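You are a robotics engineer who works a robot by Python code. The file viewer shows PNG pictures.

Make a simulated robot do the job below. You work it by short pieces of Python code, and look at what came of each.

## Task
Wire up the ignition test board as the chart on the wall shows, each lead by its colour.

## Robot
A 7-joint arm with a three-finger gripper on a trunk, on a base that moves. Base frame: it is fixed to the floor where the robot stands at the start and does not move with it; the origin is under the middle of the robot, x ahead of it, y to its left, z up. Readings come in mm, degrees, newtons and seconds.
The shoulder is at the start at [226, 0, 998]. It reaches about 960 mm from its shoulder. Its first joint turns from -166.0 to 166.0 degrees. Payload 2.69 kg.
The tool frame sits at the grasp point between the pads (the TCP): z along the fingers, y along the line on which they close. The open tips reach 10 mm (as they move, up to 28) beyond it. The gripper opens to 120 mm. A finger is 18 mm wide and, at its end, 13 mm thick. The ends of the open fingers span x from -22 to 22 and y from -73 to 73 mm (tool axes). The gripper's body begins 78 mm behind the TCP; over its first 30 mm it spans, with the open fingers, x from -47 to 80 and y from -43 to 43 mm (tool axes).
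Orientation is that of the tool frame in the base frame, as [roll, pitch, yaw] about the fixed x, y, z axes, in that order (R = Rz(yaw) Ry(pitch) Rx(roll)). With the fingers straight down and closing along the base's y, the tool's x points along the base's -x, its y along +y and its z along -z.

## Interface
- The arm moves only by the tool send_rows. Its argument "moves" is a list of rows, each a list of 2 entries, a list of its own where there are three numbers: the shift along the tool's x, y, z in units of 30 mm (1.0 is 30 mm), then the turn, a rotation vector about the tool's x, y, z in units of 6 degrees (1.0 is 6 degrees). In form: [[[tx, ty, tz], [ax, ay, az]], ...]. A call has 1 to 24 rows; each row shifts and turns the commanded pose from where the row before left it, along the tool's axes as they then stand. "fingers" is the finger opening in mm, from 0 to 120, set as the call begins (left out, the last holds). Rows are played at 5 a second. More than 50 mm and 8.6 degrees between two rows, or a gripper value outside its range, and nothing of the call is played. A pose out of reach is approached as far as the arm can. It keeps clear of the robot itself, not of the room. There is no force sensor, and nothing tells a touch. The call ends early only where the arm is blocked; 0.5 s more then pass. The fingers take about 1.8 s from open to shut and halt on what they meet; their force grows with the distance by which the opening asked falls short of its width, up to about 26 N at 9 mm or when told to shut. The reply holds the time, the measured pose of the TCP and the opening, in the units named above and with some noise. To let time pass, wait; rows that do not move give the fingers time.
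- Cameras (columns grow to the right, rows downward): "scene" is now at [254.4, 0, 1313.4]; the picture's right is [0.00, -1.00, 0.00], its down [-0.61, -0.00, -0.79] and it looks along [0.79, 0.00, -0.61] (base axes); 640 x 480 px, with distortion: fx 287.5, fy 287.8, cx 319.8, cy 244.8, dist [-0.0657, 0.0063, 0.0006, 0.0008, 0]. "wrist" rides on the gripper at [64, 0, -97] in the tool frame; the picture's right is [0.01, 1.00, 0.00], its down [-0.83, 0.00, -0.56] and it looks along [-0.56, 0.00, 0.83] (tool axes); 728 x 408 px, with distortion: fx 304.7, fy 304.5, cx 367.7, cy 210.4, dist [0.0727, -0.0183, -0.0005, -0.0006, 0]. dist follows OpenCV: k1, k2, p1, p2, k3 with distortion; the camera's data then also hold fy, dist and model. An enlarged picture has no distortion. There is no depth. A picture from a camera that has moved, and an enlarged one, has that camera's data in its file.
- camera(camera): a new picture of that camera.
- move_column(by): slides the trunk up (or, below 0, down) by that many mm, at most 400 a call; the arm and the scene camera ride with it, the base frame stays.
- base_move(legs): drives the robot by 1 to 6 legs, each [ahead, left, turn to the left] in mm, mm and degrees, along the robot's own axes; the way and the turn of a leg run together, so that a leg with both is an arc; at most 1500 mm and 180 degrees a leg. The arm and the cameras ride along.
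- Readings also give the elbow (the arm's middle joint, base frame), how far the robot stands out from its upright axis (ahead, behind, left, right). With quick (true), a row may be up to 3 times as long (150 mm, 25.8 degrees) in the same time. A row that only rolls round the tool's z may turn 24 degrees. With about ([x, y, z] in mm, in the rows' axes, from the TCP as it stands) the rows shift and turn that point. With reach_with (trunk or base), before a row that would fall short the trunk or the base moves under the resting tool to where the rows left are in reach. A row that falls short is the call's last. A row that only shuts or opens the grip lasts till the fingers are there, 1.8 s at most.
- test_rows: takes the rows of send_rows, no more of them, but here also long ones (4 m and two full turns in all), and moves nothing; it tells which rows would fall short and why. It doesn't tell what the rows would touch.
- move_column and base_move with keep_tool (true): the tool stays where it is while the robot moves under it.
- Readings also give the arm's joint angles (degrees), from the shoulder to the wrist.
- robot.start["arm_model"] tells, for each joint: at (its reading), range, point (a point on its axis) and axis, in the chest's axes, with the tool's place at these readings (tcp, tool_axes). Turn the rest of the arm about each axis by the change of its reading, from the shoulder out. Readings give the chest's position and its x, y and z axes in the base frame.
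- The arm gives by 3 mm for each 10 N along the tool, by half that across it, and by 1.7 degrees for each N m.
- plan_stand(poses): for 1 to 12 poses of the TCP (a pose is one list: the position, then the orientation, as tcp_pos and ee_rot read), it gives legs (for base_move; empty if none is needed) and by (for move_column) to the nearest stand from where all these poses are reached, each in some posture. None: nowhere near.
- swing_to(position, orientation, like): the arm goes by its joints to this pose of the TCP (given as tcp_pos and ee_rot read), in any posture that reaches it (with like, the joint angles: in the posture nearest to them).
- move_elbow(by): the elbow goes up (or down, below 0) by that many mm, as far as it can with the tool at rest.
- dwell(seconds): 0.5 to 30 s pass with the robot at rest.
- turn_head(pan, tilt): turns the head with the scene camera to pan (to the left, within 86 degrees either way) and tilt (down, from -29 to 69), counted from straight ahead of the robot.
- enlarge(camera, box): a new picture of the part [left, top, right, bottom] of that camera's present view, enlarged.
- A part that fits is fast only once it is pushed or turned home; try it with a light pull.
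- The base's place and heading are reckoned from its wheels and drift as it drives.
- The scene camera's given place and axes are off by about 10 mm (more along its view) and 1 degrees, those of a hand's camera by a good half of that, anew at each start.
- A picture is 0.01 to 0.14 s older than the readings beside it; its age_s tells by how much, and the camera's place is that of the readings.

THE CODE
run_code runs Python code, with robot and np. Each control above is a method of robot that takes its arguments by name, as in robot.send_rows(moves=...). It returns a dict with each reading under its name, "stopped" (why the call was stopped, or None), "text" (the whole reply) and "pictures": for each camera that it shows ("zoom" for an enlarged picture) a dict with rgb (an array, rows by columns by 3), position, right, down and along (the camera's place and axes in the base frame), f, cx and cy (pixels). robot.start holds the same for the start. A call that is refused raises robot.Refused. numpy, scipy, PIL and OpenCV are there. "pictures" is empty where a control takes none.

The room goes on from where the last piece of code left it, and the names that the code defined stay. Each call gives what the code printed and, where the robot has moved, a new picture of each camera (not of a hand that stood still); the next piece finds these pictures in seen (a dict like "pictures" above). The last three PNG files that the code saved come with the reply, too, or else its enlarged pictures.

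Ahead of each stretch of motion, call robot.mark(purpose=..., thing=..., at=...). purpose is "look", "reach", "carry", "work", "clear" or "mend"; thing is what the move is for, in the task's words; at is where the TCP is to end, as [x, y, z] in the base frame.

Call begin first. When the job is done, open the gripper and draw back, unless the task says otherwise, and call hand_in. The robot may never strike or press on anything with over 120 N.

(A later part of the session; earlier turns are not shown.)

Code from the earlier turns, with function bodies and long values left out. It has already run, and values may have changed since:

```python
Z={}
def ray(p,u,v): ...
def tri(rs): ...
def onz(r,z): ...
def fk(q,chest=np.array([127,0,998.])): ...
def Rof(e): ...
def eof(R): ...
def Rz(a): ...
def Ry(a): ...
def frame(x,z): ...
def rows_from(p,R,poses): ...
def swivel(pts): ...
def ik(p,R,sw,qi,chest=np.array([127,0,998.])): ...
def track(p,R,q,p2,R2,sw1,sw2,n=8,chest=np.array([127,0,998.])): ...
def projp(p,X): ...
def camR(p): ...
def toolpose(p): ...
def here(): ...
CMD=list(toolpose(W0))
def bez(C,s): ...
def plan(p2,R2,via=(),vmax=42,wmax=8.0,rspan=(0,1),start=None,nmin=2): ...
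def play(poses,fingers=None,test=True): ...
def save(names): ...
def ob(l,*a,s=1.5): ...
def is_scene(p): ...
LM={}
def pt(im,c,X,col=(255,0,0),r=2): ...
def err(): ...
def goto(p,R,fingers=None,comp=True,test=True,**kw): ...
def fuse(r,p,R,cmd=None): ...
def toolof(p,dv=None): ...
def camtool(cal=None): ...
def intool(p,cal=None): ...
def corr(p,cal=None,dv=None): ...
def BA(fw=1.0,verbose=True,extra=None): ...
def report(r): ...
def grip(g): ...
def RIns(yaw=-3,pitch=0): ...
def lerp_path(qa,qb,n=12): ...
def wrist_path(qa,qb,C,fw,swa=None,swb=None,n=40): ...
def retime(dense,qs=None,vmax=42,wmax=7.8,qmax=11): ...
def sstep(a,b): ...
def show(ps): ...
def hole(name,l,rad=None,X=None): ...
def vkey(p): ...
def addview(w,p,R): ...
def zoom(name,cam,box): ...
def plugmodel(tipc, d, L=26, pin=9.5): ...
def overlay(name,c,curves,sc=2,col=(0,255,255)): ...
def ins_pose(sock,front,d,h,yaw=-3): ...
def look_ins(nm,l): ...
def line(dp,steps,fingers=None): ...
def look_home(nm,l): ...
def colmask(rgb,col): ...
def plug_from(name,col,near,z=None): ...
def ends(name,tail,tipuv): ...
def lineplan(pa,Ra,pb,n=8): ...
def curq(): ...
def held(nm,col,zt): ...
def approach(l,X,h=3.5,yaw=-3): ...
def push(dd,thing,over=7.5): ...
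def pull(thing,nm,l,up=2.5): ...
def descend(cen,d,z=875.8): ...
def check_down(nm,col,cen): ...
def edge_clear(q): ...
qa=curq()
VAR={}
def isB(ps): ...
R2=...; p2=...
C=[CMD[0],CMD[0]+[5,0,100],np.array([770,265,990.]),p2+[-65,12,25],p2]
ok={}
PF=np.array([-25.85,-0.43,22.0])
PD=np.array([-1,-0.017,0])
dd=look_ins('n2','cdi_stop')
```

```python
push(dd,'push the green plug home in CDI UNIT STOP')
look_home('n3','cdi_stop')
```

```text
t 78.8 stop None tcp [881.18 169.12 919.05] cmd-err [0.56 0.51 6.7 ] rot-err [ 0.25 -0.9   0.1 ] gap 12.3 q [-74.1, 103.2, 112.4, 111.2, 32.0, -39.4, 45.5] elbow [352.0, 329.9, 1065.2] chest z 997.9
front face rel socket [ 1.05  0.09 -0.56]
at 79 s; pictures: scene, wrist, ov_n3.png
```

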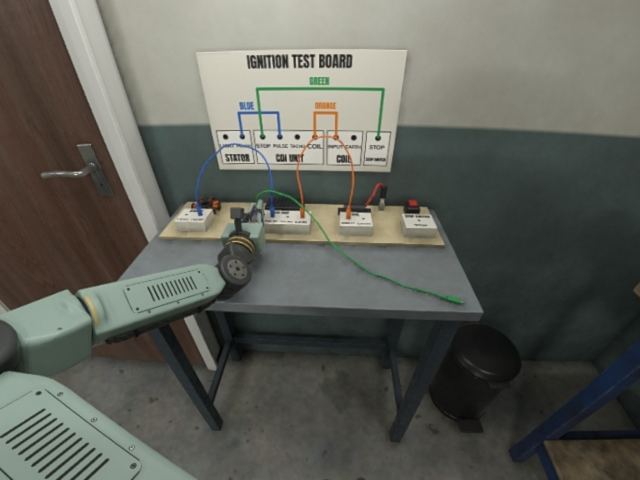

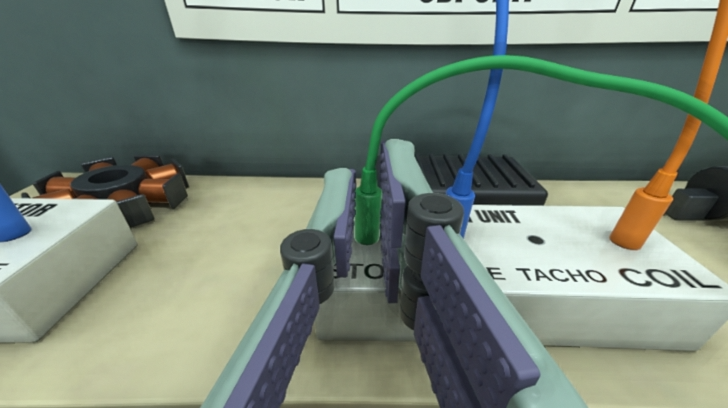

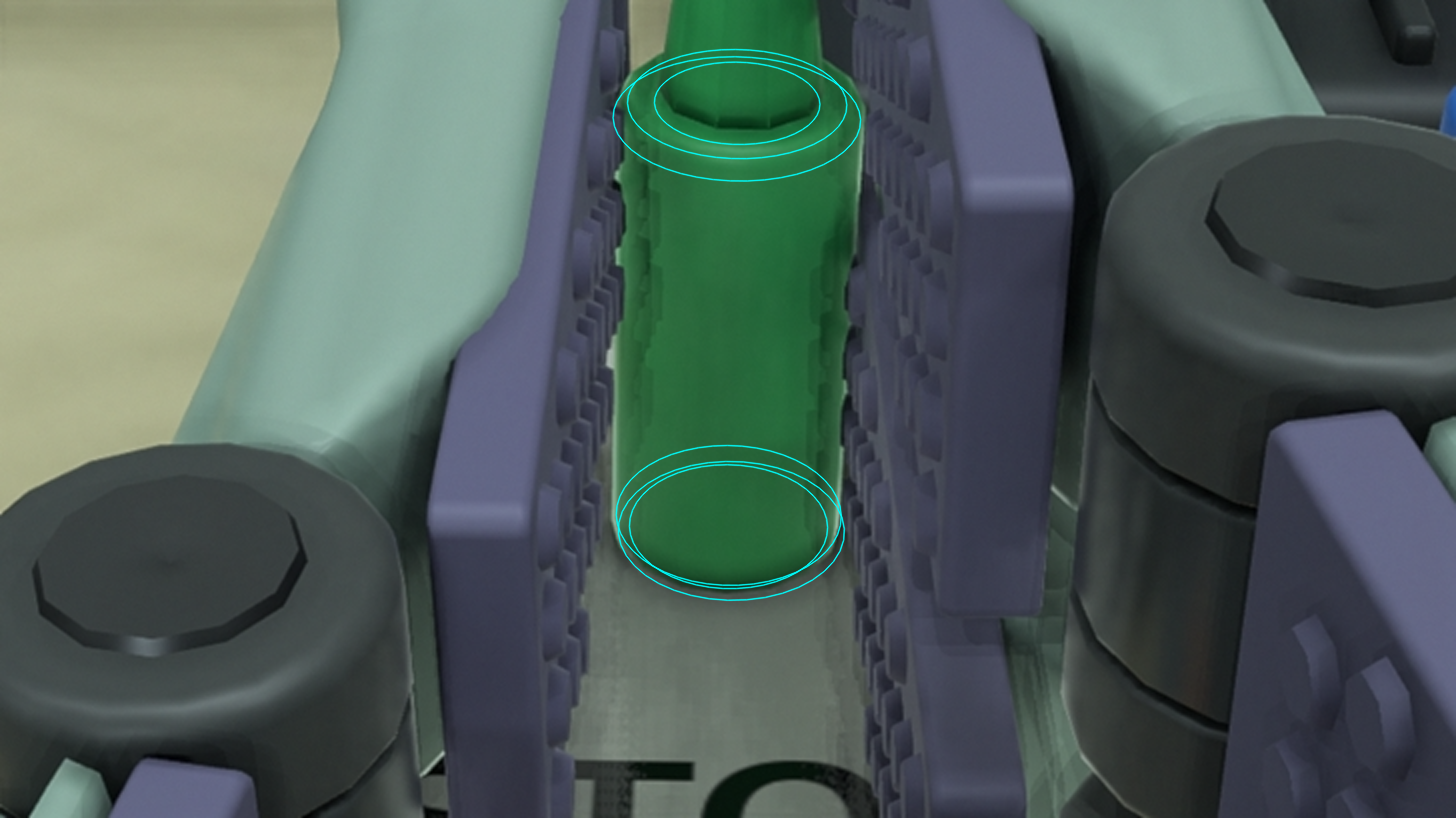

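```python
pull('light pull on the green plug in CDI UNIT STOP','n4','cdi_stop',up=2.5)
zoom('gRs','scene',[430,285,490,325]);zoom('ns','scene',[235,160,485,330]);save(['gRs','ns'])
```

```text
t 79.7 stop None tcp [881.36 169.18 919.84] cmd-err [ 0.75  0.58 -1.71] rot-err [ 0.12  0.25 -0.  ] gap 12.3 q [-74.2, 104.4, 112.3, 111.5, 30.3, -38.6, 45.6] elbow [352.3, 329.3, 1071.7] chest z 997.3
front face rel socket [ 0.72  0.06 -0.21]
at 80 s; pictures: scene, wrist, ov_n4.png, gRs.png, ns.png
```

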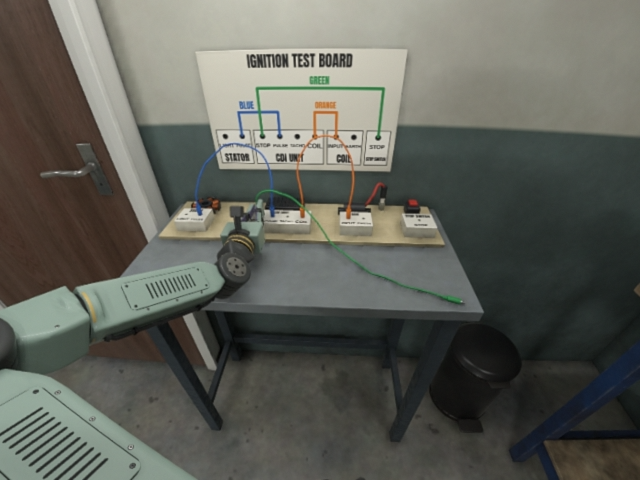

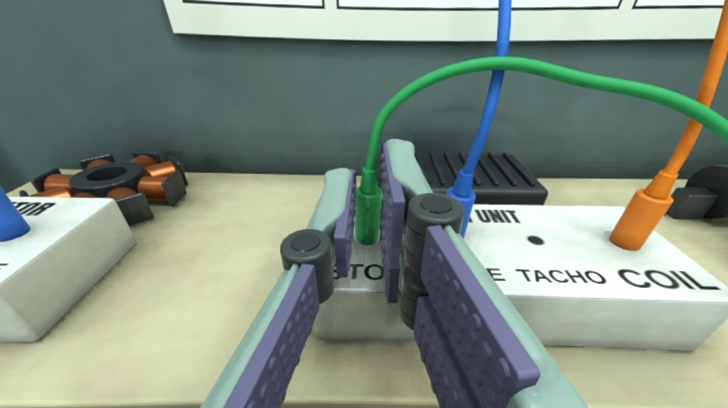

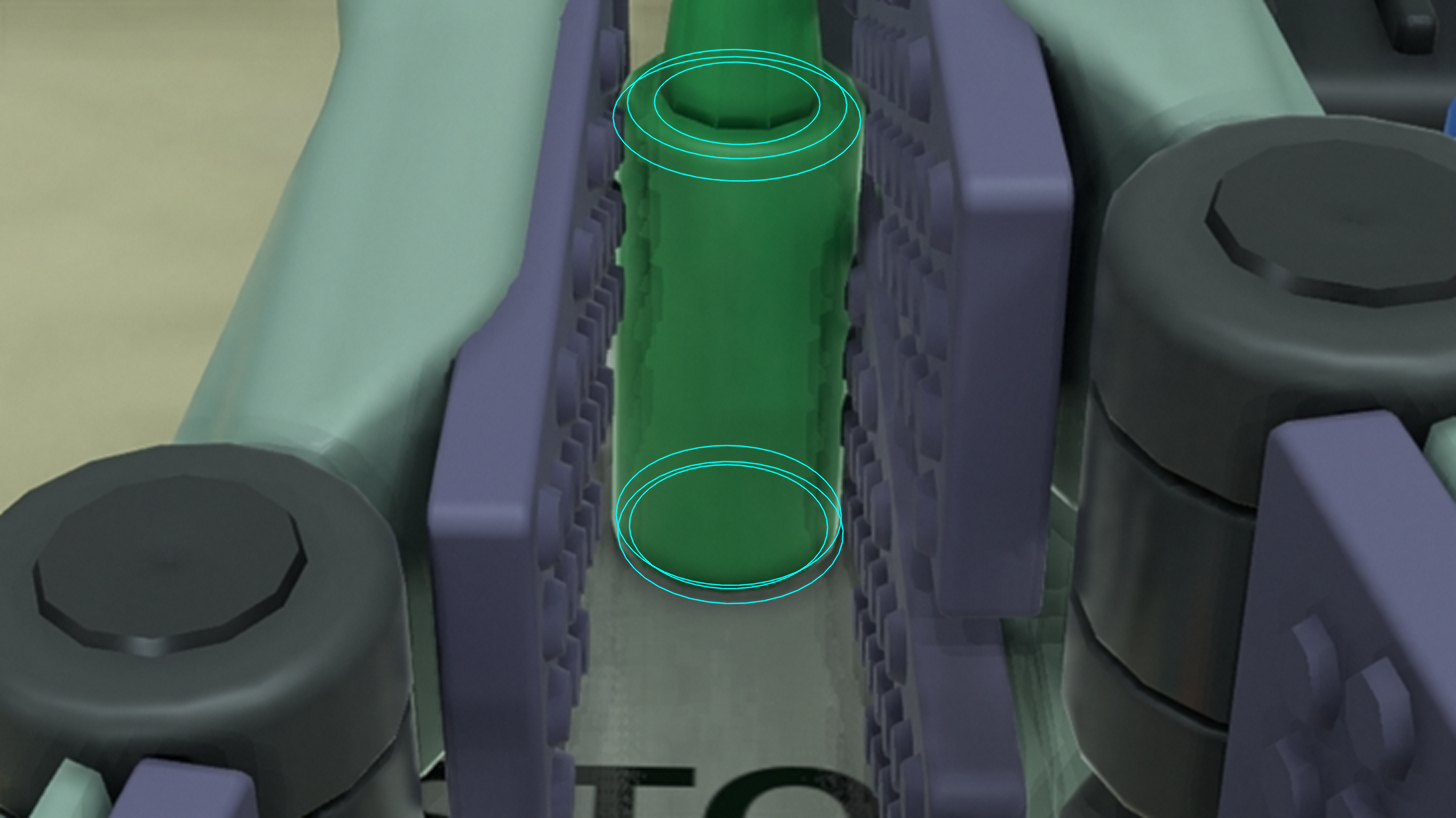

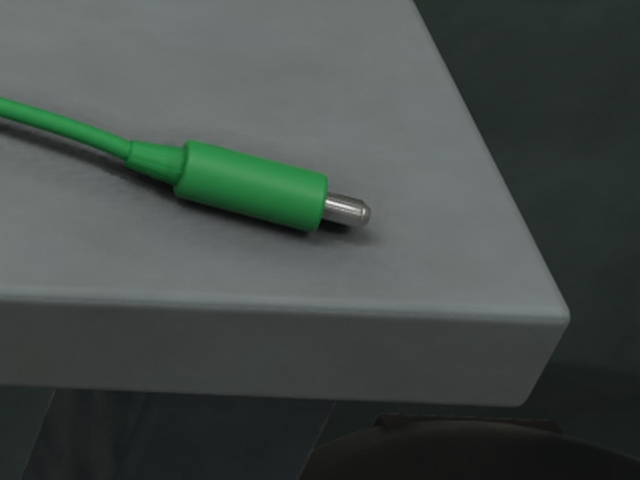

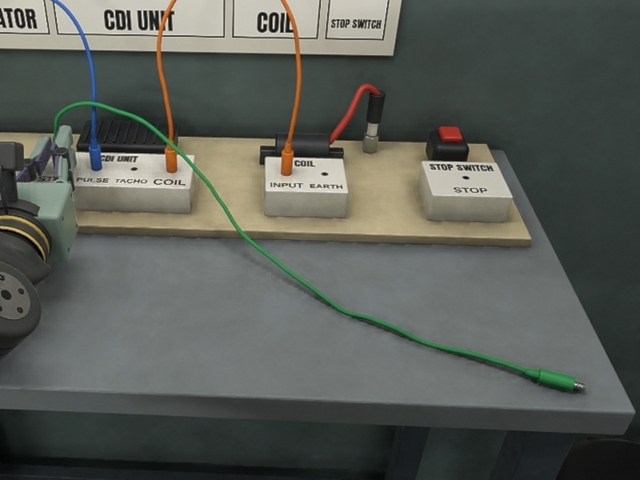

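```python
fr,d=ends('gRs',(130,153),(370,213))
Rg=frame(-d,[0,0,-1]);hov=fr-24.2*d;hov[2]=908
C=[CMD[0]+[-160,8,12],np.array([690,80,990.]),np.array([650,-265,1010.])]
ps=plan(hov,Rg,via=C,rspan=(0.1,0.93));print(len(ps));show(ps[::2])
g=hov-[0,0,32]
p2,R2=ins_pose(LM['stopsw'],PF,PD,9.5+30)
ps2=plan(p2,R2,via=[g+[0,0,100],np.array([730,-265,990.]),p2+[-55,0,25]],rspan=(0.05,0.85),vmax=32,start=(g,Rg))
print(robot.test_rows(moves=rows_from(*CMD,ps[:24]))['text'])
sub=ps[1::2]+[ps[-1],(g,Rg)]+ps2[1::2]+[(p2-[0,0,47],R2)];print(len(sub))
print(robot.test_rows(moves=rows_from(*CMD,sub))['text'])
q=curq()
for i,(P,Q) in enumerate(ps+ps2+[(p2-[0,0,47],R2)]):
    q,_=ik(P,Q,72,q)
    if i%3==0: print(q.round(0),fk(q)[2][3].round(0),edge_clear(q))
print(q.round(0),fk(q)[2][3].round(0),edge_clear(q))
```

```text
len 45.40021623478234 front [ 637.28 -285.21  855.2 ] deg -110.64006315517916
18
   [864. 169. 923.] z [ 1.   -0.05 -0.  ] x [0.   0.02 1.  ] low [789. 215. 875.] bodylow [789. 215. 875.]
   [802. 159. 933.] z [ 1.   -0.   -0.08] x [0.07 0.07 0.99] low [721. 198. 889.] bodylow [721. 198. 889.]
   [757. 127. 947.] z [ 0.96  0.11 -0.27] x [0.25 0.21 0.95] low [771. 122. 908.] bodylow [664. 150. 916.]
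   [723.  75. 960.] z [ 0.86  0.19 -0.47] x [0.38 0.37 0.85] low [730.  66. 921.] bodylow [624.  82. 947.]
   [698.   5. 971.] z [ 0.72  0.22 -0.65] x [0.48 0.53 0.71] low [696.  18. 931.] bodylow [597.  -2. 977.]
   [679. -73. 976.] z [ 0.55  0.22 -0.8 ] x [0.52 0.67 0.54] low [668. -66. 936.] bodylow [ 583.  -91. 1003.]
   [ 664. -153.  972.] z [ 0.36  0.17 -0.92] x [0.5  0.79 0.35] low [ 646. -152.  934.] bodylow [ 579. -178. 1019.]
   [ 653. -220.  956.] z [ 0.15  0.09 -0.98] x [0.44 0.89 0.15] low [ 628. -228.  923.] bodylow [ 583. -250. 1021.]
   [ 647. -260.  924.] z [-0. -0. -1.] x [ 0.35  0.94 -0.  ] low [ 619. -272.  896.] bodylow [ 590. -288. 1002.]
every row is in reach
21
every row is in reach
[-79. 100. 108. 115.  28. -37.  54.] [ 331.  343. 1047.] [27, 56, 60, 92, 131, 188]
[-88. 105. 100. 134.  -2. -47.  68.] [ 276.  347. 1087.] [114, 146, 150, 180, 215, 265]
[-80. 111.  82. 141. -45. -69.  71.] [ 317.  323. 1133.] [203, 226, 225, 243, 265, 298]
[-58. 115.  72. 132. -78. -90.  59.] [ 424.  256. 1161.] [264, 278, 272, 278, 285, 297]
[-36. 118.  76. 115. -98. -97.  44.] [ 501.  159. 1173.] [294, 303, 294, 293, 294, 295]
[ -23.  116.   85.  101. -114.  -91.   34.] [ 536.   94. 1161.] [280, 288, 278, 276, 275, 274]
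[ -21.  113.   90.  101. -112.  -86.   31.] [ 550.   86. 1138.] [226, 237, 228, 230, 232, 236]
[ -17.  115.   85.  103. -100.  -95.   35.] [ 547.   63. 1155.] [264, 273, 264, 264, 264, 265]
[ -15.  115.   85.  107.  -82. -102.   43.] [ 550.   48. 1154.] [261, 271, 262, 262, 262, 263]
[ -15.  113.   88.  112.  -60. -104.   53.] [ 557.   50. 1138.] [223, 235, 226, 229, 231, 236]
[ -18.  109.   94.  117.  -34. -100.   64.] [ 564.   70. 1111.] [159, 173, 167, 173, 180, 191]
[-22. 103. 103. 117.  -6. -89.  72.] [ 566.  102. 1074.] [79, 97, 93, 104, 117, 135]
[-20.  98. 109. 110.   0. -85.  68.] [ 574.   92. 1039.] [15, 36, 33, 47, 63, 86]
[-20.  98. 109. 110.   0. -85.  68.] [ 574.   92. 1039.] [15, 36, 33, 47, 63, 86]
at 80 s; pictures: scene, wrist
```

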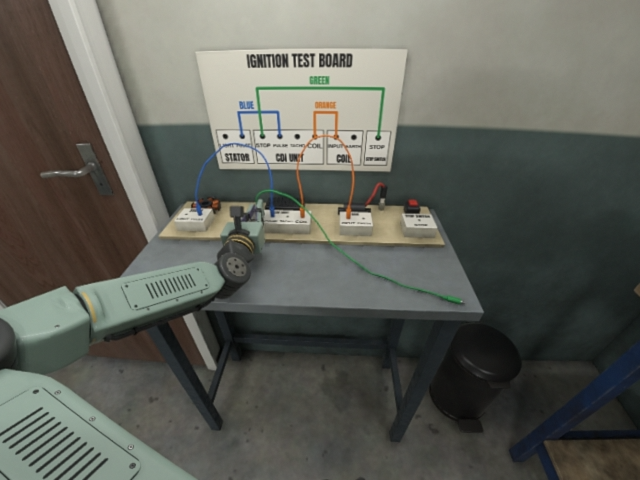

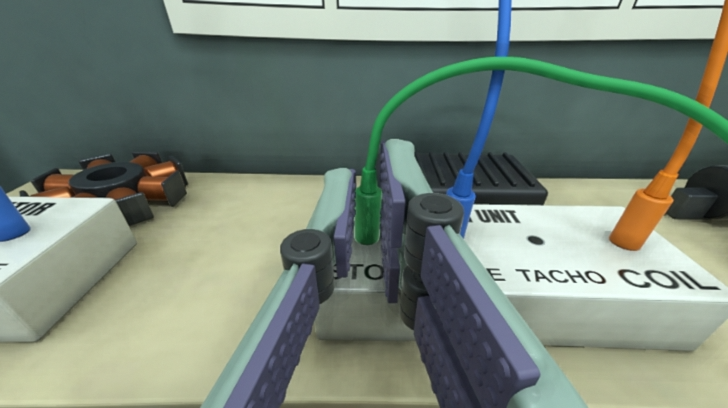

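```python
C=[CMD[0]+[-140,7,12],np.array([720,80,990.]),np.array([660,-265,1010.])]
ps=plan(hov,Rg,via=C,rspan=(0.1,0.93))
robot.mark(purpose='clear',thing='green plug in CDI UNIT STOP',at=[810,160,933])
grip(27)
robot.mark(purpose='reach',thing='green lead, right plug',at=[646,-263,876])
r=play(ps)
zoom('h13','wrist',[287,115,447,235]);save(['h13'])
cen,d=plug_from('h13','g',[642,-273])
```

```text
t 80.7 stop None tcp [881.87 169.08 922.2 ] cmd-err [1.25 0.48 0.65] rot-err [ 0.1  -0.15  0.  ] gap 27.8 q [-74.2, 104.2, 112.1, 111.5, 30.6, -38.7, 45.5] elbow [351.2, 325.9, 1072.8] chest z 997.6
t 85.3 stop None tcp [ 646.52 -262.57  907.91] cmd-err [ 0.71 -0.01 -0.09] rot-err [0.27 0.06 0.19] gap 27.8 q [-19.6, 103.8, 80.0, 99.7, -105.5, -97.5, 28.1] elbow [568.2, 81.6, 1086.9] chest z 995.6
h13 centre [ 638.55 -271.16] dir [-0.37 -0.93] deg -111.8 len 33.0 wid 11.6
at 85 s; pictures: scene, wrist, h13.png
```

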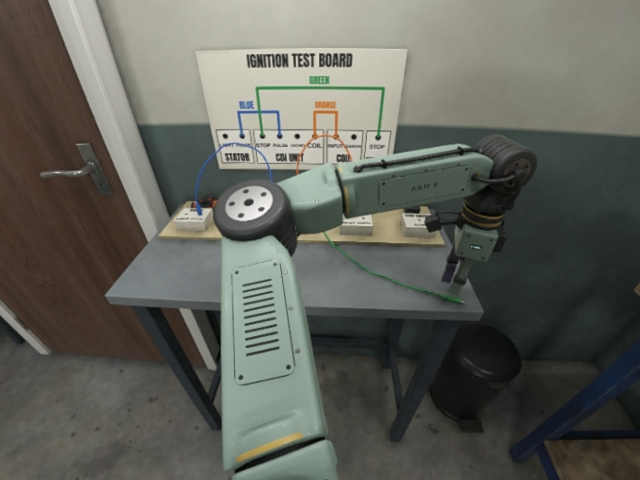

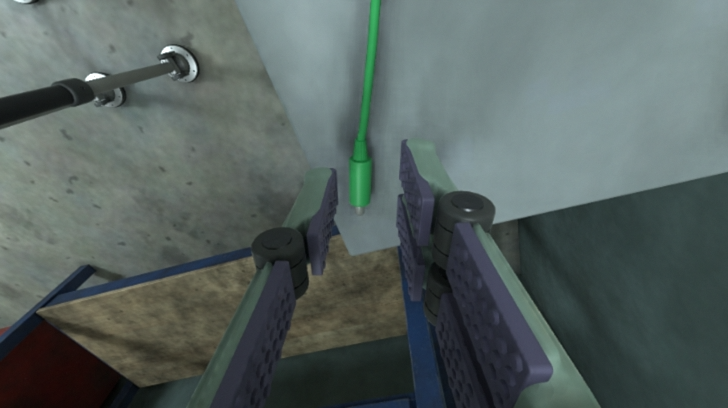

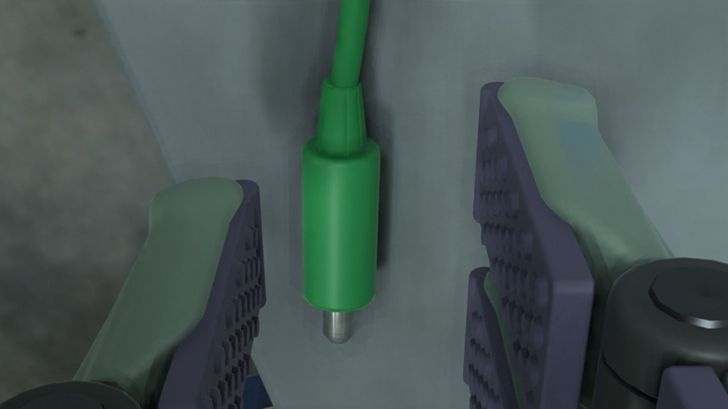

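```python
descend(cen+0.5*d,d)
f=check_down('h14','g',cen)
if -26.5<f[0]<-23 and abs(f[1])<3 and f[2]<23.8: grip(0)
zoom('h14b','wrist',[287,150,447,260]);save(['h14b'])
```

```text
t 86.4 stop None tcp [ 643.98 -262.32  876.99] cmd-err [ 1.89 -1.1   1.19] rot-err [ 0.03 -0.07  0.36] gap 27.1 q [-20.3, 101.1, 82.4, 102.4, -102.5, -94.9, 28.0] elbow [568.2, 87.7, 1074.4] chest z 1001.0
h14 centre [ 639.22 -271.5 ] dir [-0.37 -0.93] deg -111.8 len 33.9 wid 11.5
front in tool [-23.3   -1.2   21.76] dir [-1.   -0.01 -0.  ]
t 87.4 stop None tcp [ 643.26 -261.42  875.9 ] cmd-err [ 1.17 -0.21  0.1 ] rot-err [ 0.03 -0.04  0.31] gap 12.0 q [-20.4, 101.0, 82.4, 102.6, -102.5, -94.9, 27.9] elbow [570.6, 87.5, 1072.2] chest z 1000.8
at 87 s; pictures: scene, wrist, h14b.png
```

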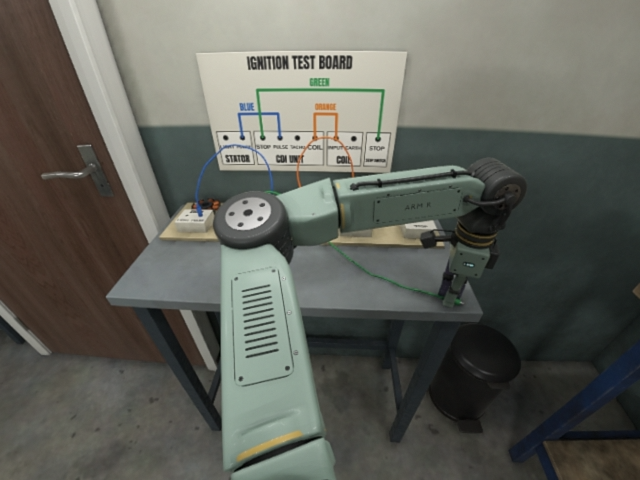

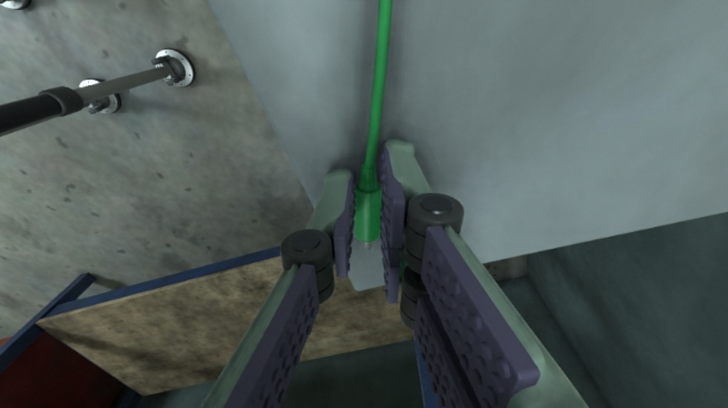

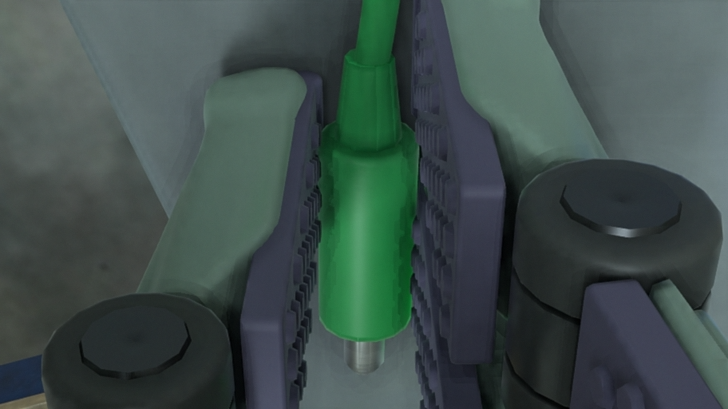

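```python
PF=np.array([-24.2,-0.43,22.0]);g=CMD[0]
p2,R2=ins_pose(LM['stopsw'],PF,PD,9.5+30)
ps=plan(p2,R2,via=[g+[0,0,100],np.array([730,-265,990.]),p2+[-55,0,25]],rspan=(0.05,0.85),vmax=32);show(ps[::3])
robot.mark(purpose='carry',thing='green lead, right plug to STOP SWITCH STOP',at=(p2-[0,0,39.5]).round(0).tolist())
r=play(ps)
PF,PD=held('q1p','g',22.0)
zoom('q1','wrist',[307,240,427,330]);uv=hole('q1','stopsw');X=onz(ray(corr(Z['q1']),*uv),894.1);print(X,LM['stopsw']);print(edge_clear(curq()))
```

```text
[ 643. -261.  888.] z [ 0. -0. -1.] x [0.37 0.93 0.  ] low [ 614. -274.  860.] bodylow [ 585. -289.  966.]
   [ 659. -262.  935.] z [ 0.26  0.13 -0.96] x [0.49 0.84 0.25] low [ 637. -265.  900.] bodylow [ 580. -288.  992.]
   [ 692. -262.  964.] z [ 0.55  0.21 -0.81] x [0.53 0.66 0.53] low [ 681. -254.  924.] bodylow [ 596. -279.  991.]
   [ 734. -261.  977.] z [ 0.79  0.21 -0.57] x [0.44 0.45 0.78] low [ 737. -271.  937.] bodylow [ 633. -260.  973.]
   [ 779. -259.  978.] z [ 0.95  0.11 -0.29] x [0.26 0.22 0.94] low [ 792. -264.  939.] bodylow [ 685. -236.  948.]
   [ 822. -257.  970.] z [ 1.   -0.05 -0.  ] x [0.   0.02 1.  ] low [ 747. -210.  922.] bodylow [ 747. -210.  922.]
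t 91.5 stop None tcp [ 857.61 -255.49  957.26] cmd-err [ 1.4   0.18 -0.71] rot-err [ 0.16 -0.31  0.05] gap 12.0 q [-19.9, 106.6, 108.6, 110.7, -7.0, -83.8, 66.2] elbow [564.2, 87.3, 1090.2] chest z 997.8
held front [-23.8   -1.03  22.  ] dir [-99.97  -2.47   0.  ]
stopsw pred [362.28 243.17] found (array([358.19, 238.45]), np.int64(1878))
[ 879.08 -256.35  894.1 ] [ 878.18 -256.8   894.27]
[61, 82, 80, 96, 113, 139]
at 91 s; pictures: scene, wrist, ov_q1p.png
```

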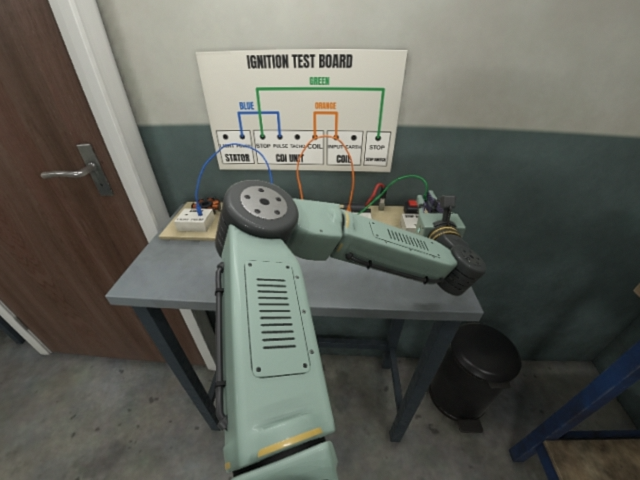

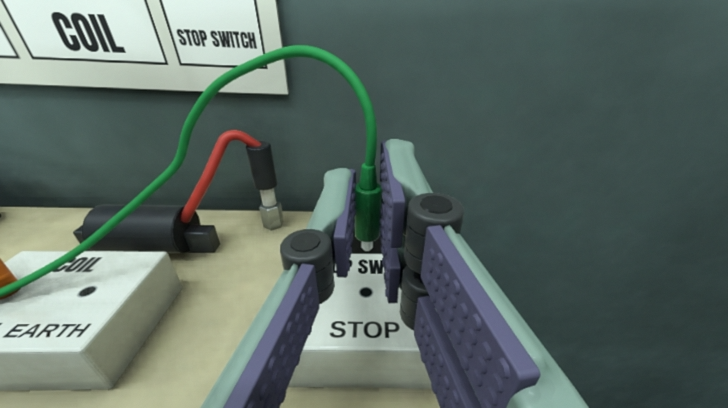

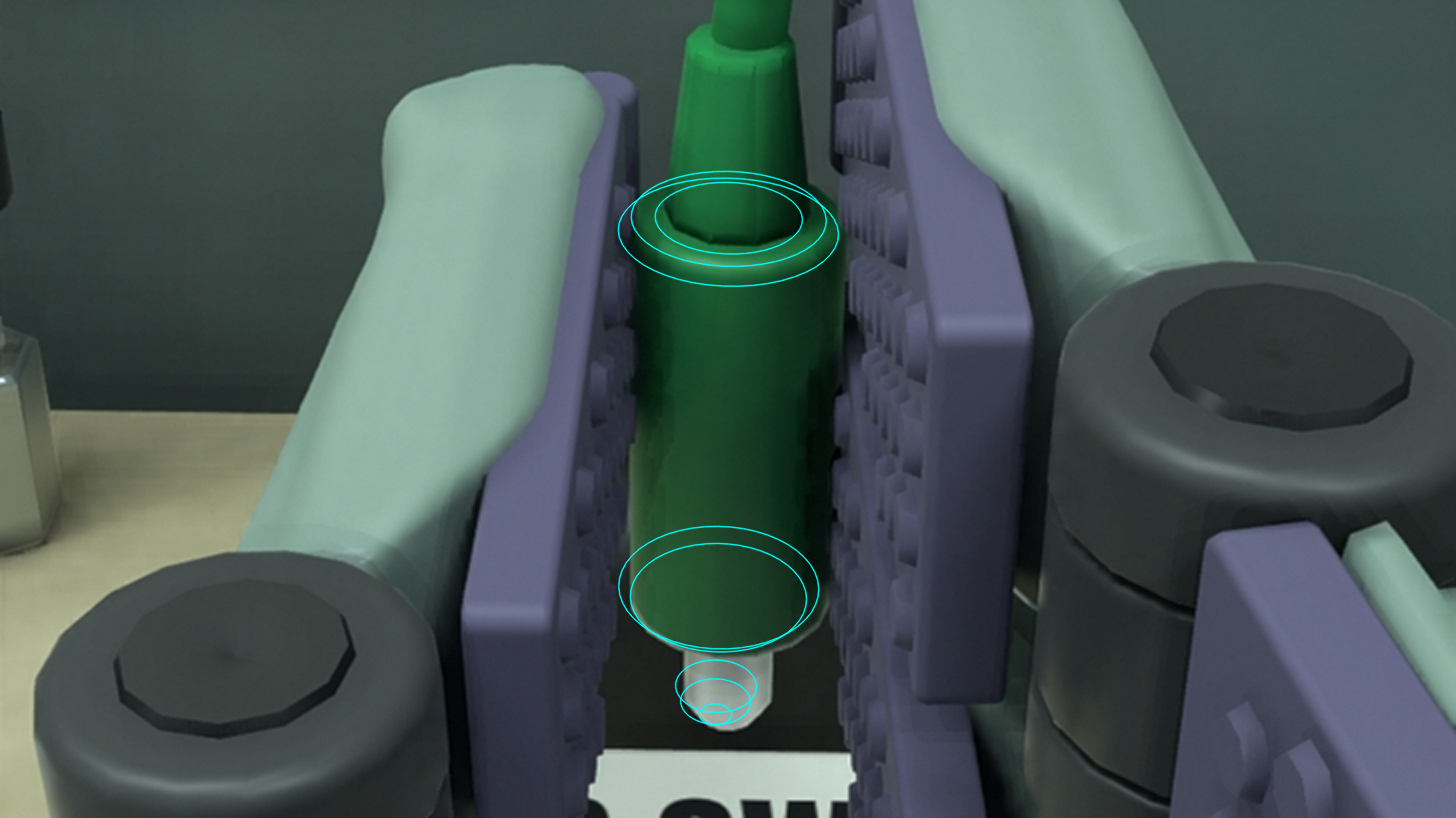

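```python
PF=np.array([-24.05,-0.37,22.0]);PD=np.array([-1,-0.016,0])
LM['stopsw']=np.array([878.7,-256.5,894.1])
approach('stopsw',np.array([878.9,-256.35,894.1]))
dd=look_ins('q2','stopsw');print(edge_clear(curq()))
```

```text
t 92.7 stop None tcp [ 857.77 -255.61  930.36] cmd-err [ 1.68 -0.32 -1.22] rot-err [ 0.09 -0.29  0.16] gap 12.0 q [-19.1, 104.0, 110.9, 110.1, -4.2, -84.8, 64.9] elbow [568.8, 84.4, 1073.5] chest z 997.8
stopsw pred [361.59 298.46] found (array([367.56, 305.3 ]), np.int64(1936))
hole seen at [ 877.56 -257.1   894.1 ] map [ 878.7 -256.5  894.1] tip [ 879.91 -256.66  896.92] hole-tip [-2.35 -0.45 -2.82]
[34, 57, 55, 71, 90, 117]
at 93 s; pictures: scene, wrist, ov_q2.png
```

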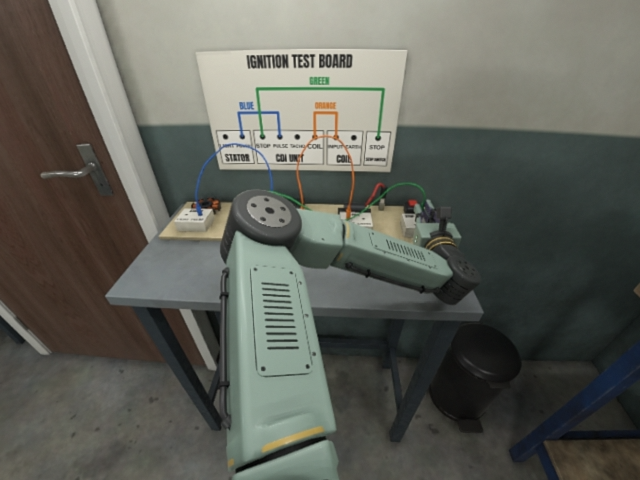

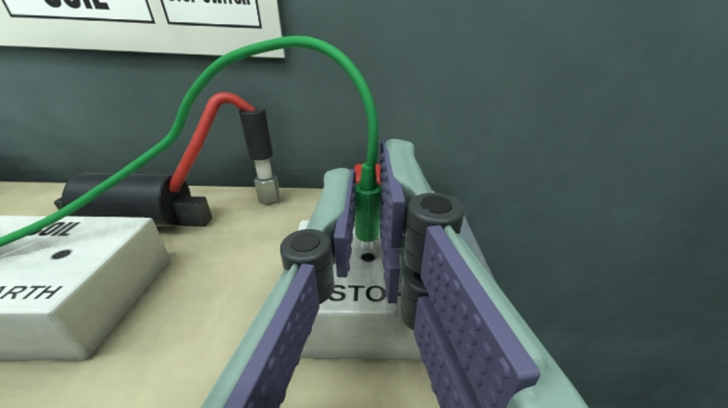

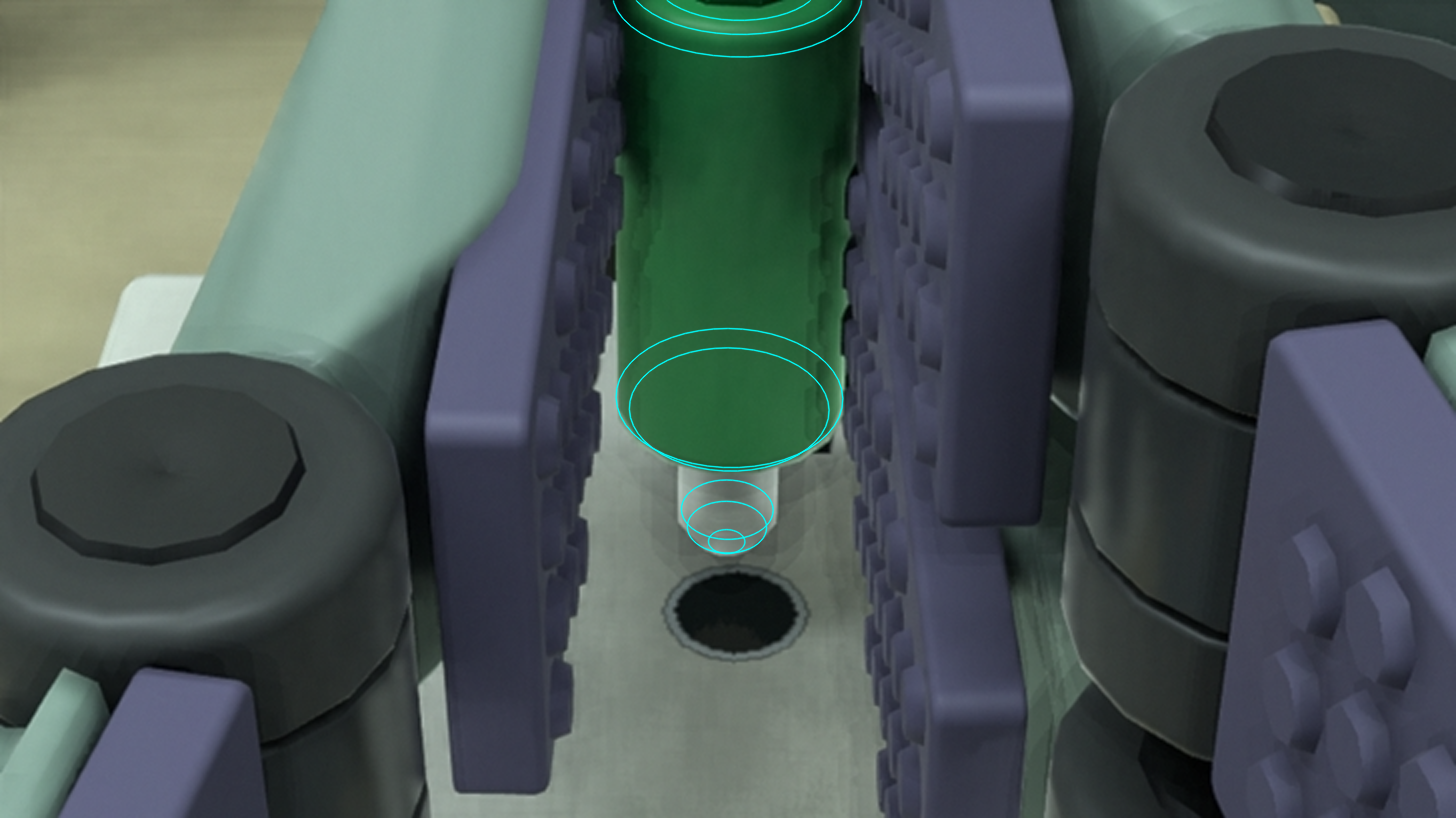

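```python
p=CMD[0].copy();R=CMD[1].copy();lat=np.array([-1.5,-0.35,0])
robot.mark(purpose='work',thing='push the green plug home in STOP SWITCH STOP',at=(p+[0,0,-13.5]).round(0).tolist())
play([(p+lat+[0,0,-h],R) for h in (1,4,8,12,15.5,18.7,21)],test=False)
look_home('q3','stopsw')
```

```text
t 94.3 stop None tcp [ 856.11 -255.81  916.48] cmd-err [ 1.52 -0.17  5.9 ] rot-err [-0.11 -1.05  0.2 ] gap 12.0 q [-18.5, 102.3, 112.4, 109.7, -1.7, -85.8, 63.8] elbow [573.4, 83.6, 1062.0] chest z 997.9
front face rel socket [-0.18 -0.45 -1.27]
at 94 s; pictures: scene, wrist, ov_q3.png
```

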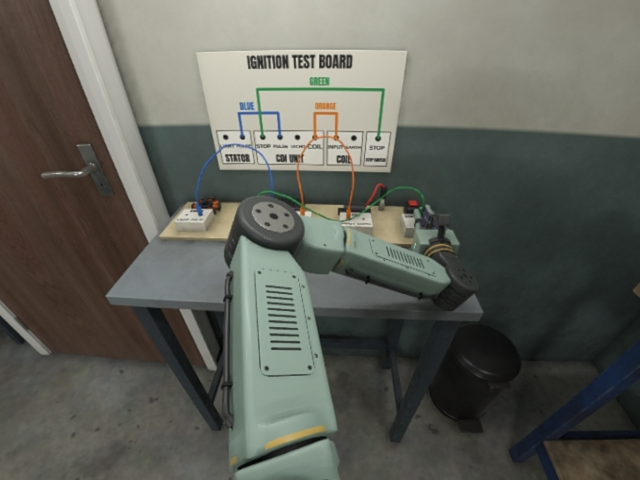

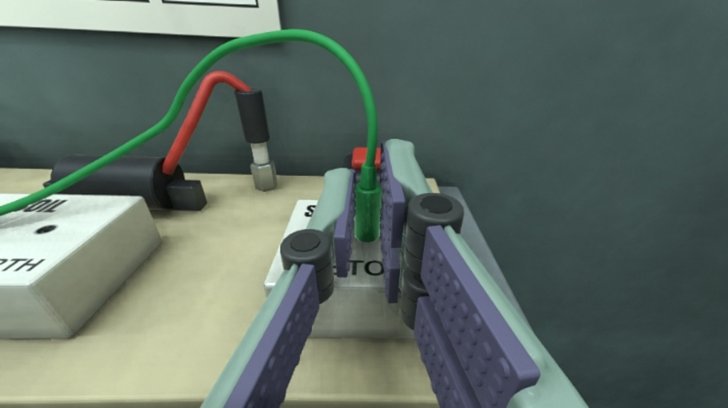

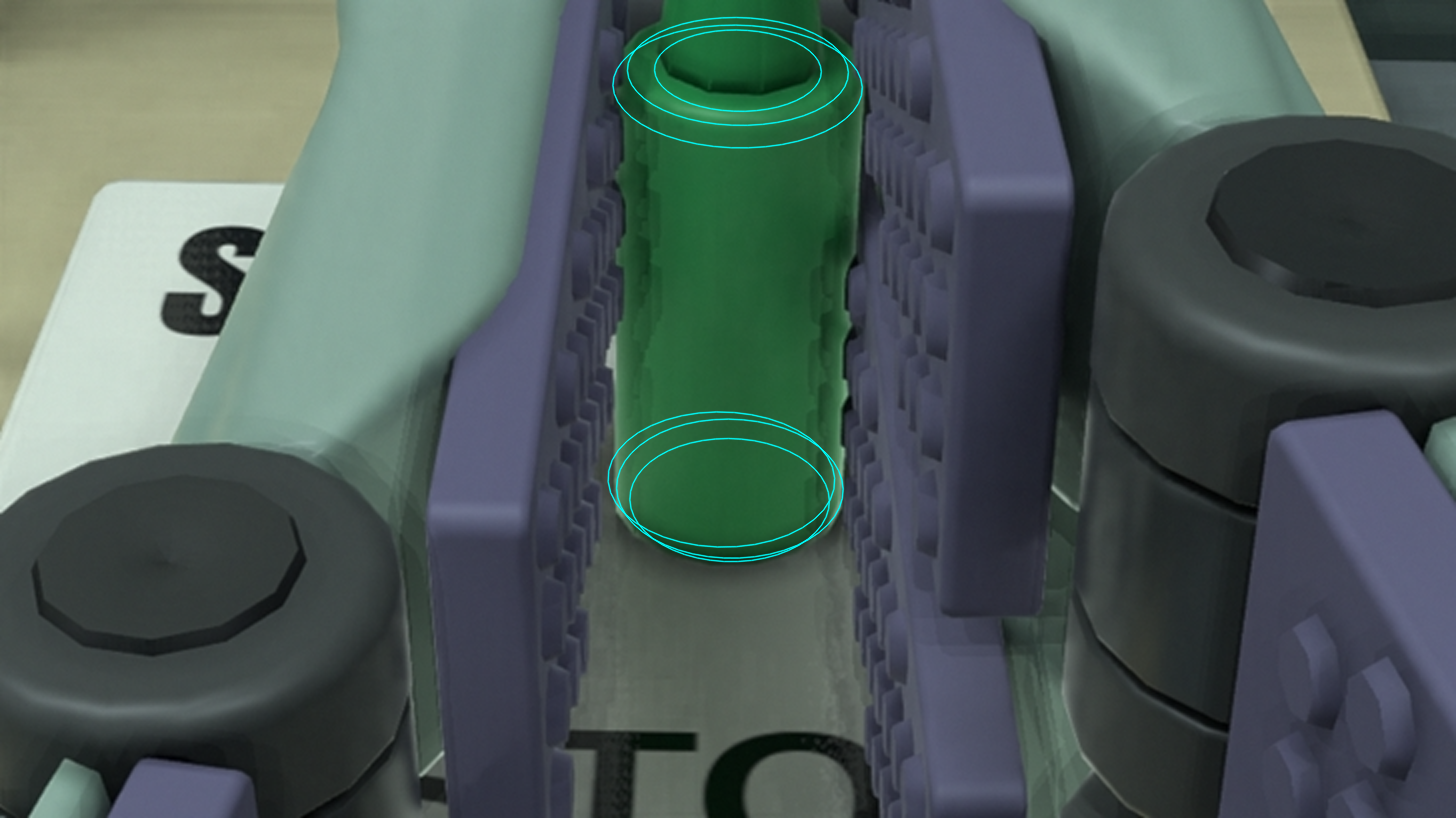

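```python
pull('light pull on the green plug in STOP SWITCH STOP','q4','stopsw',up=3.2)
```

```text
t 95.3 stop None tcp [ 855.8  -255.91  917.51] cmd-err [ 1.2  -0.27 -2.17] rot-err [ 0.04 -0.17  0.2 ] gap 12.0 q [-18.8, 102.7, 111.8, 110.0, -2.9, -85.3, 64.4] elbow [573.7, 85.2, 1066.6] chest z 997.6
front face rel socket [-0.86 -0.49 -0.58]
at 95 s; pictures: scene, wrist, ov_q4.png
```

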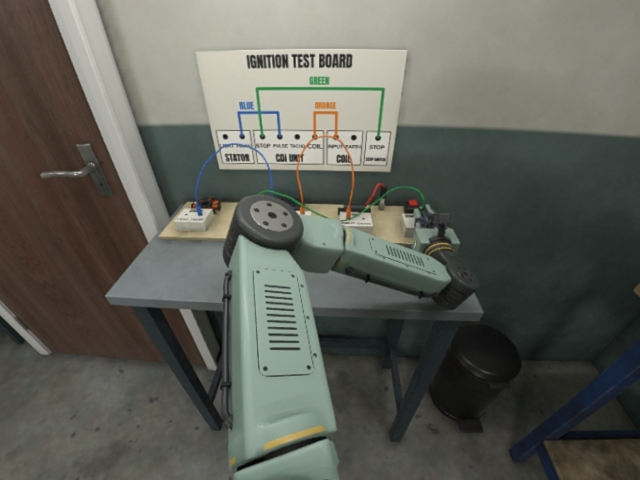

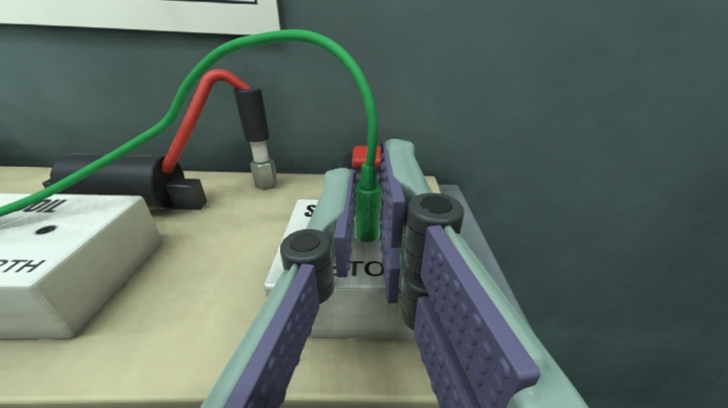

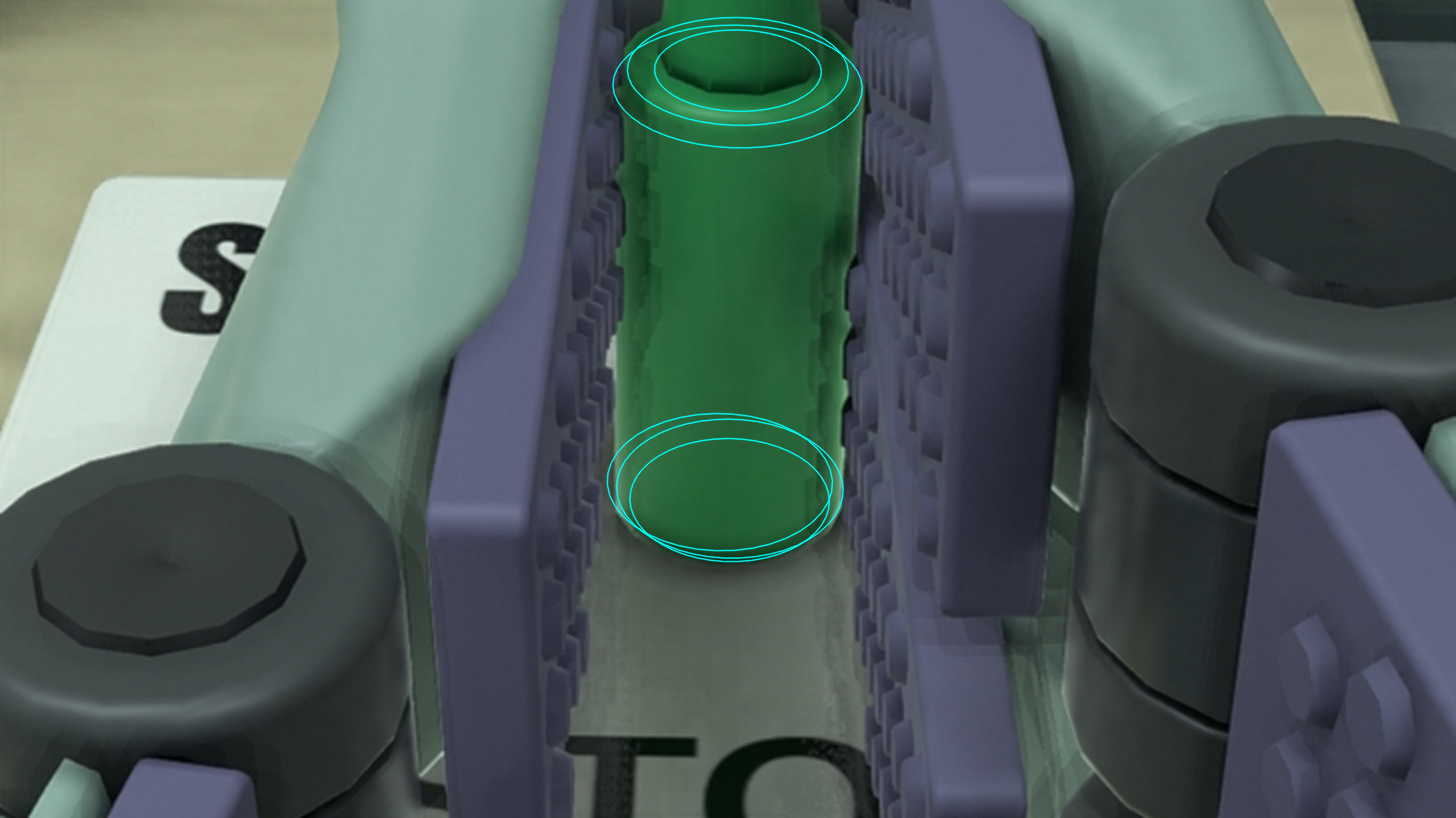

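```python
tgt=np.array([720,-90,990.]);Rf=RIns(0,20)
ps=plan(tgt,Rf,via=[CMD[0]+[-130,7,12],np.array([720,-200,985.])],rspan=(0.15,1));show(ps[::2])
print(robot.test_rows(moves=rows_from(*CMD,ps))['text'])
robot.mark(purpose='clear',thing='green plug in STOP SWITCH STOP and the test board',at=tgt.tolist())
grip(50)
r=play(ps)
zoom('e1','scene',[165,125,325,245]);zoom('e2','scene',[290,125,450,245]);save(['e1','e2'])
```

```text
[ 838. -254.  921.] z [ 1.   -0.05  0.  ] x [0.   0.02 1.  ] low [ 762. -208.  874.] bodylow [ 762. -208.  874.]
   [ 768. -238.  939.] z [ 1.   -0.04 -0.06] x [0.06 0.01 1.  ] low [ 690. -192.  896.] bodylow [ 690. -192.  896.]
   [ 726. -179.  973.] z [ 0.98 -0.02 -0.21] x [0.21 0.   0.98] low [ 741. -179.  935.] bodylow [ 640. -134.  943.]
   [ 720. -107.  989.] z [ 0.95 -0.   -0.32] x [0.32 0.   0.95] low [ 731. -107.  949.] bodylow [631. -63. 969.]
every row is in reach
t 96.2 stop None tcp [ 856.37 -255.08  919.31] cmd-err [ 1.78  0.56 -0.37] rot-err [ 0.05 -0.19  0.04] gap 50.4 q [-18.8, 102.8, 111.7, 110.0, -3.0, -85.2, 64.5] elbow [572.3, 82.6, 1064.5] chest z 997.8
t 98.2 stop None tcp [720.67 -90.13 989.88] cmd-err [ 0.67 -0.13 -0.12] rot-err [ 0.27 -0.3   0.06] gap 50.4 q [-56.4, 108.0, 80.9, 142.8, -37.2, -83.8, 83.0] elbow [443.3, 266.0, 1117.2] chest z 999.3
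at 98 s; pictures: scene, wrist, e1.png, e2.png
```

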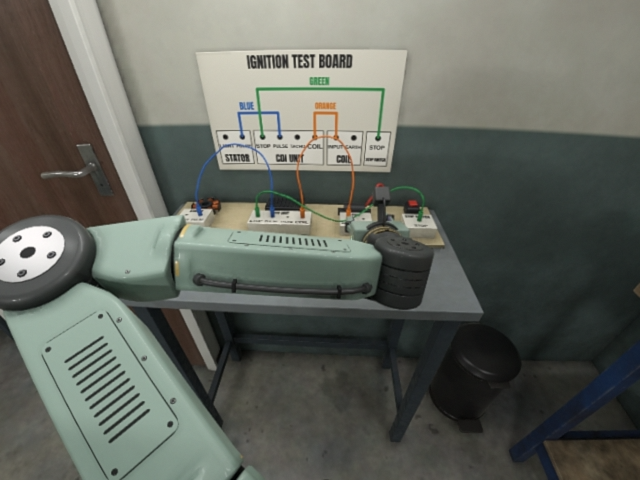

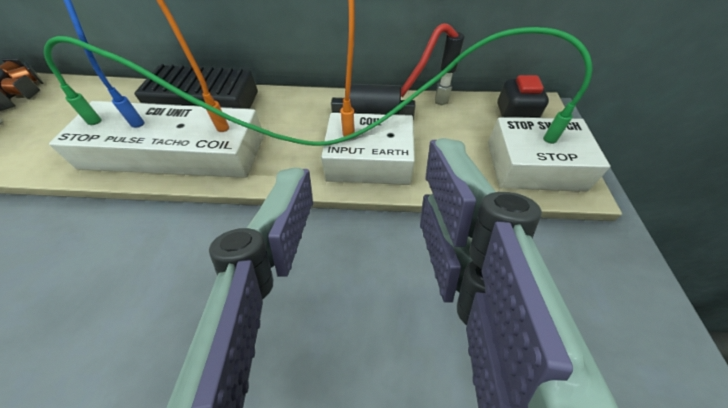

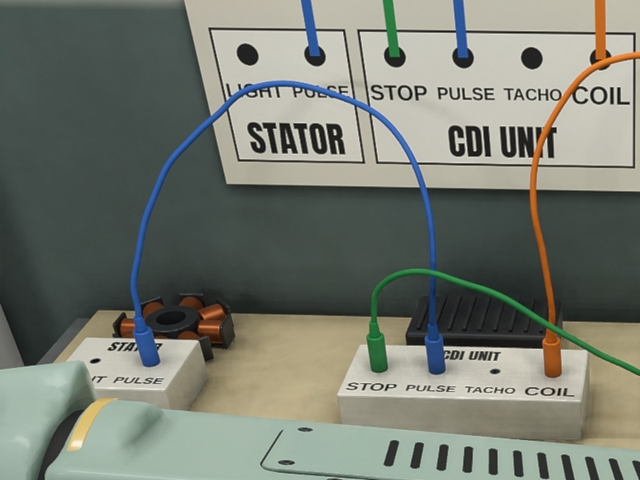

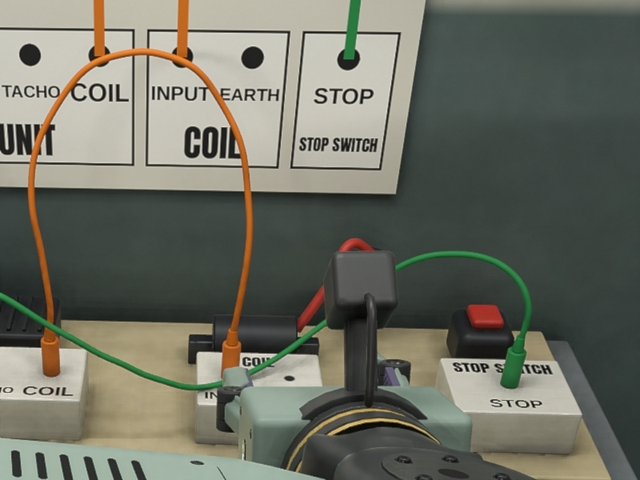

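```python
zoom('e3','wrist',[45,70,255,170]);zoom('e4','wrist',[320,70,610,170]);zoom('e5','scene',[175,190,225,230]);save(['e3','e4','e5'])
```

```text
at 98 s; pictures: e3.png, e4.png, e5.png
```

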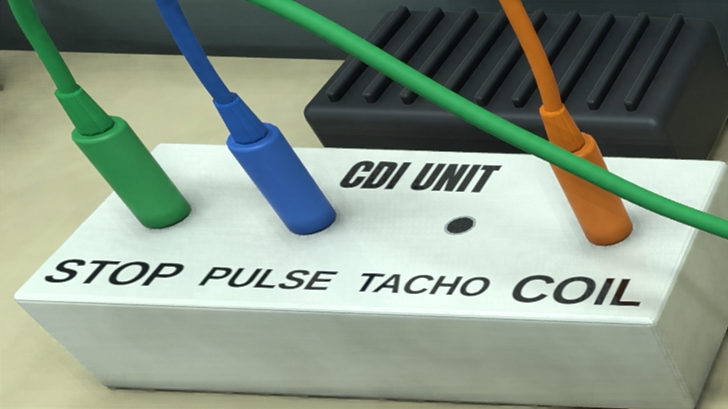

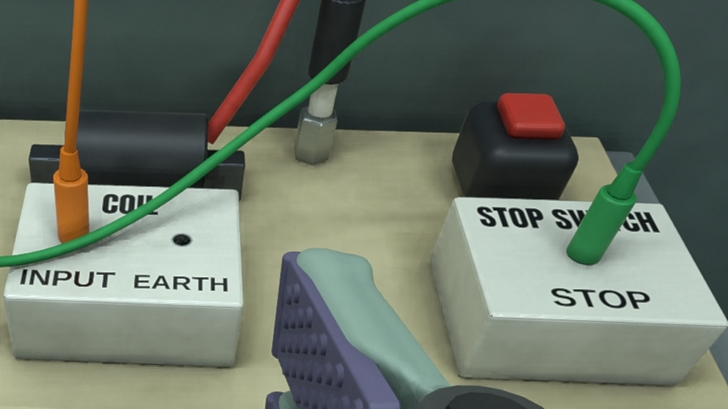

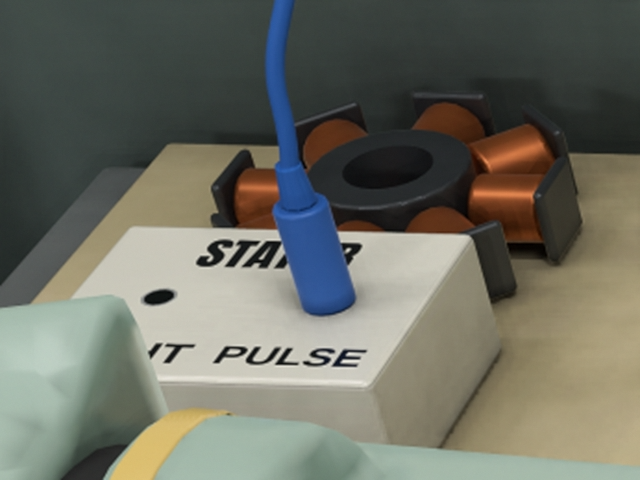

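Request:
hand_in()

```text
Handed in.
```

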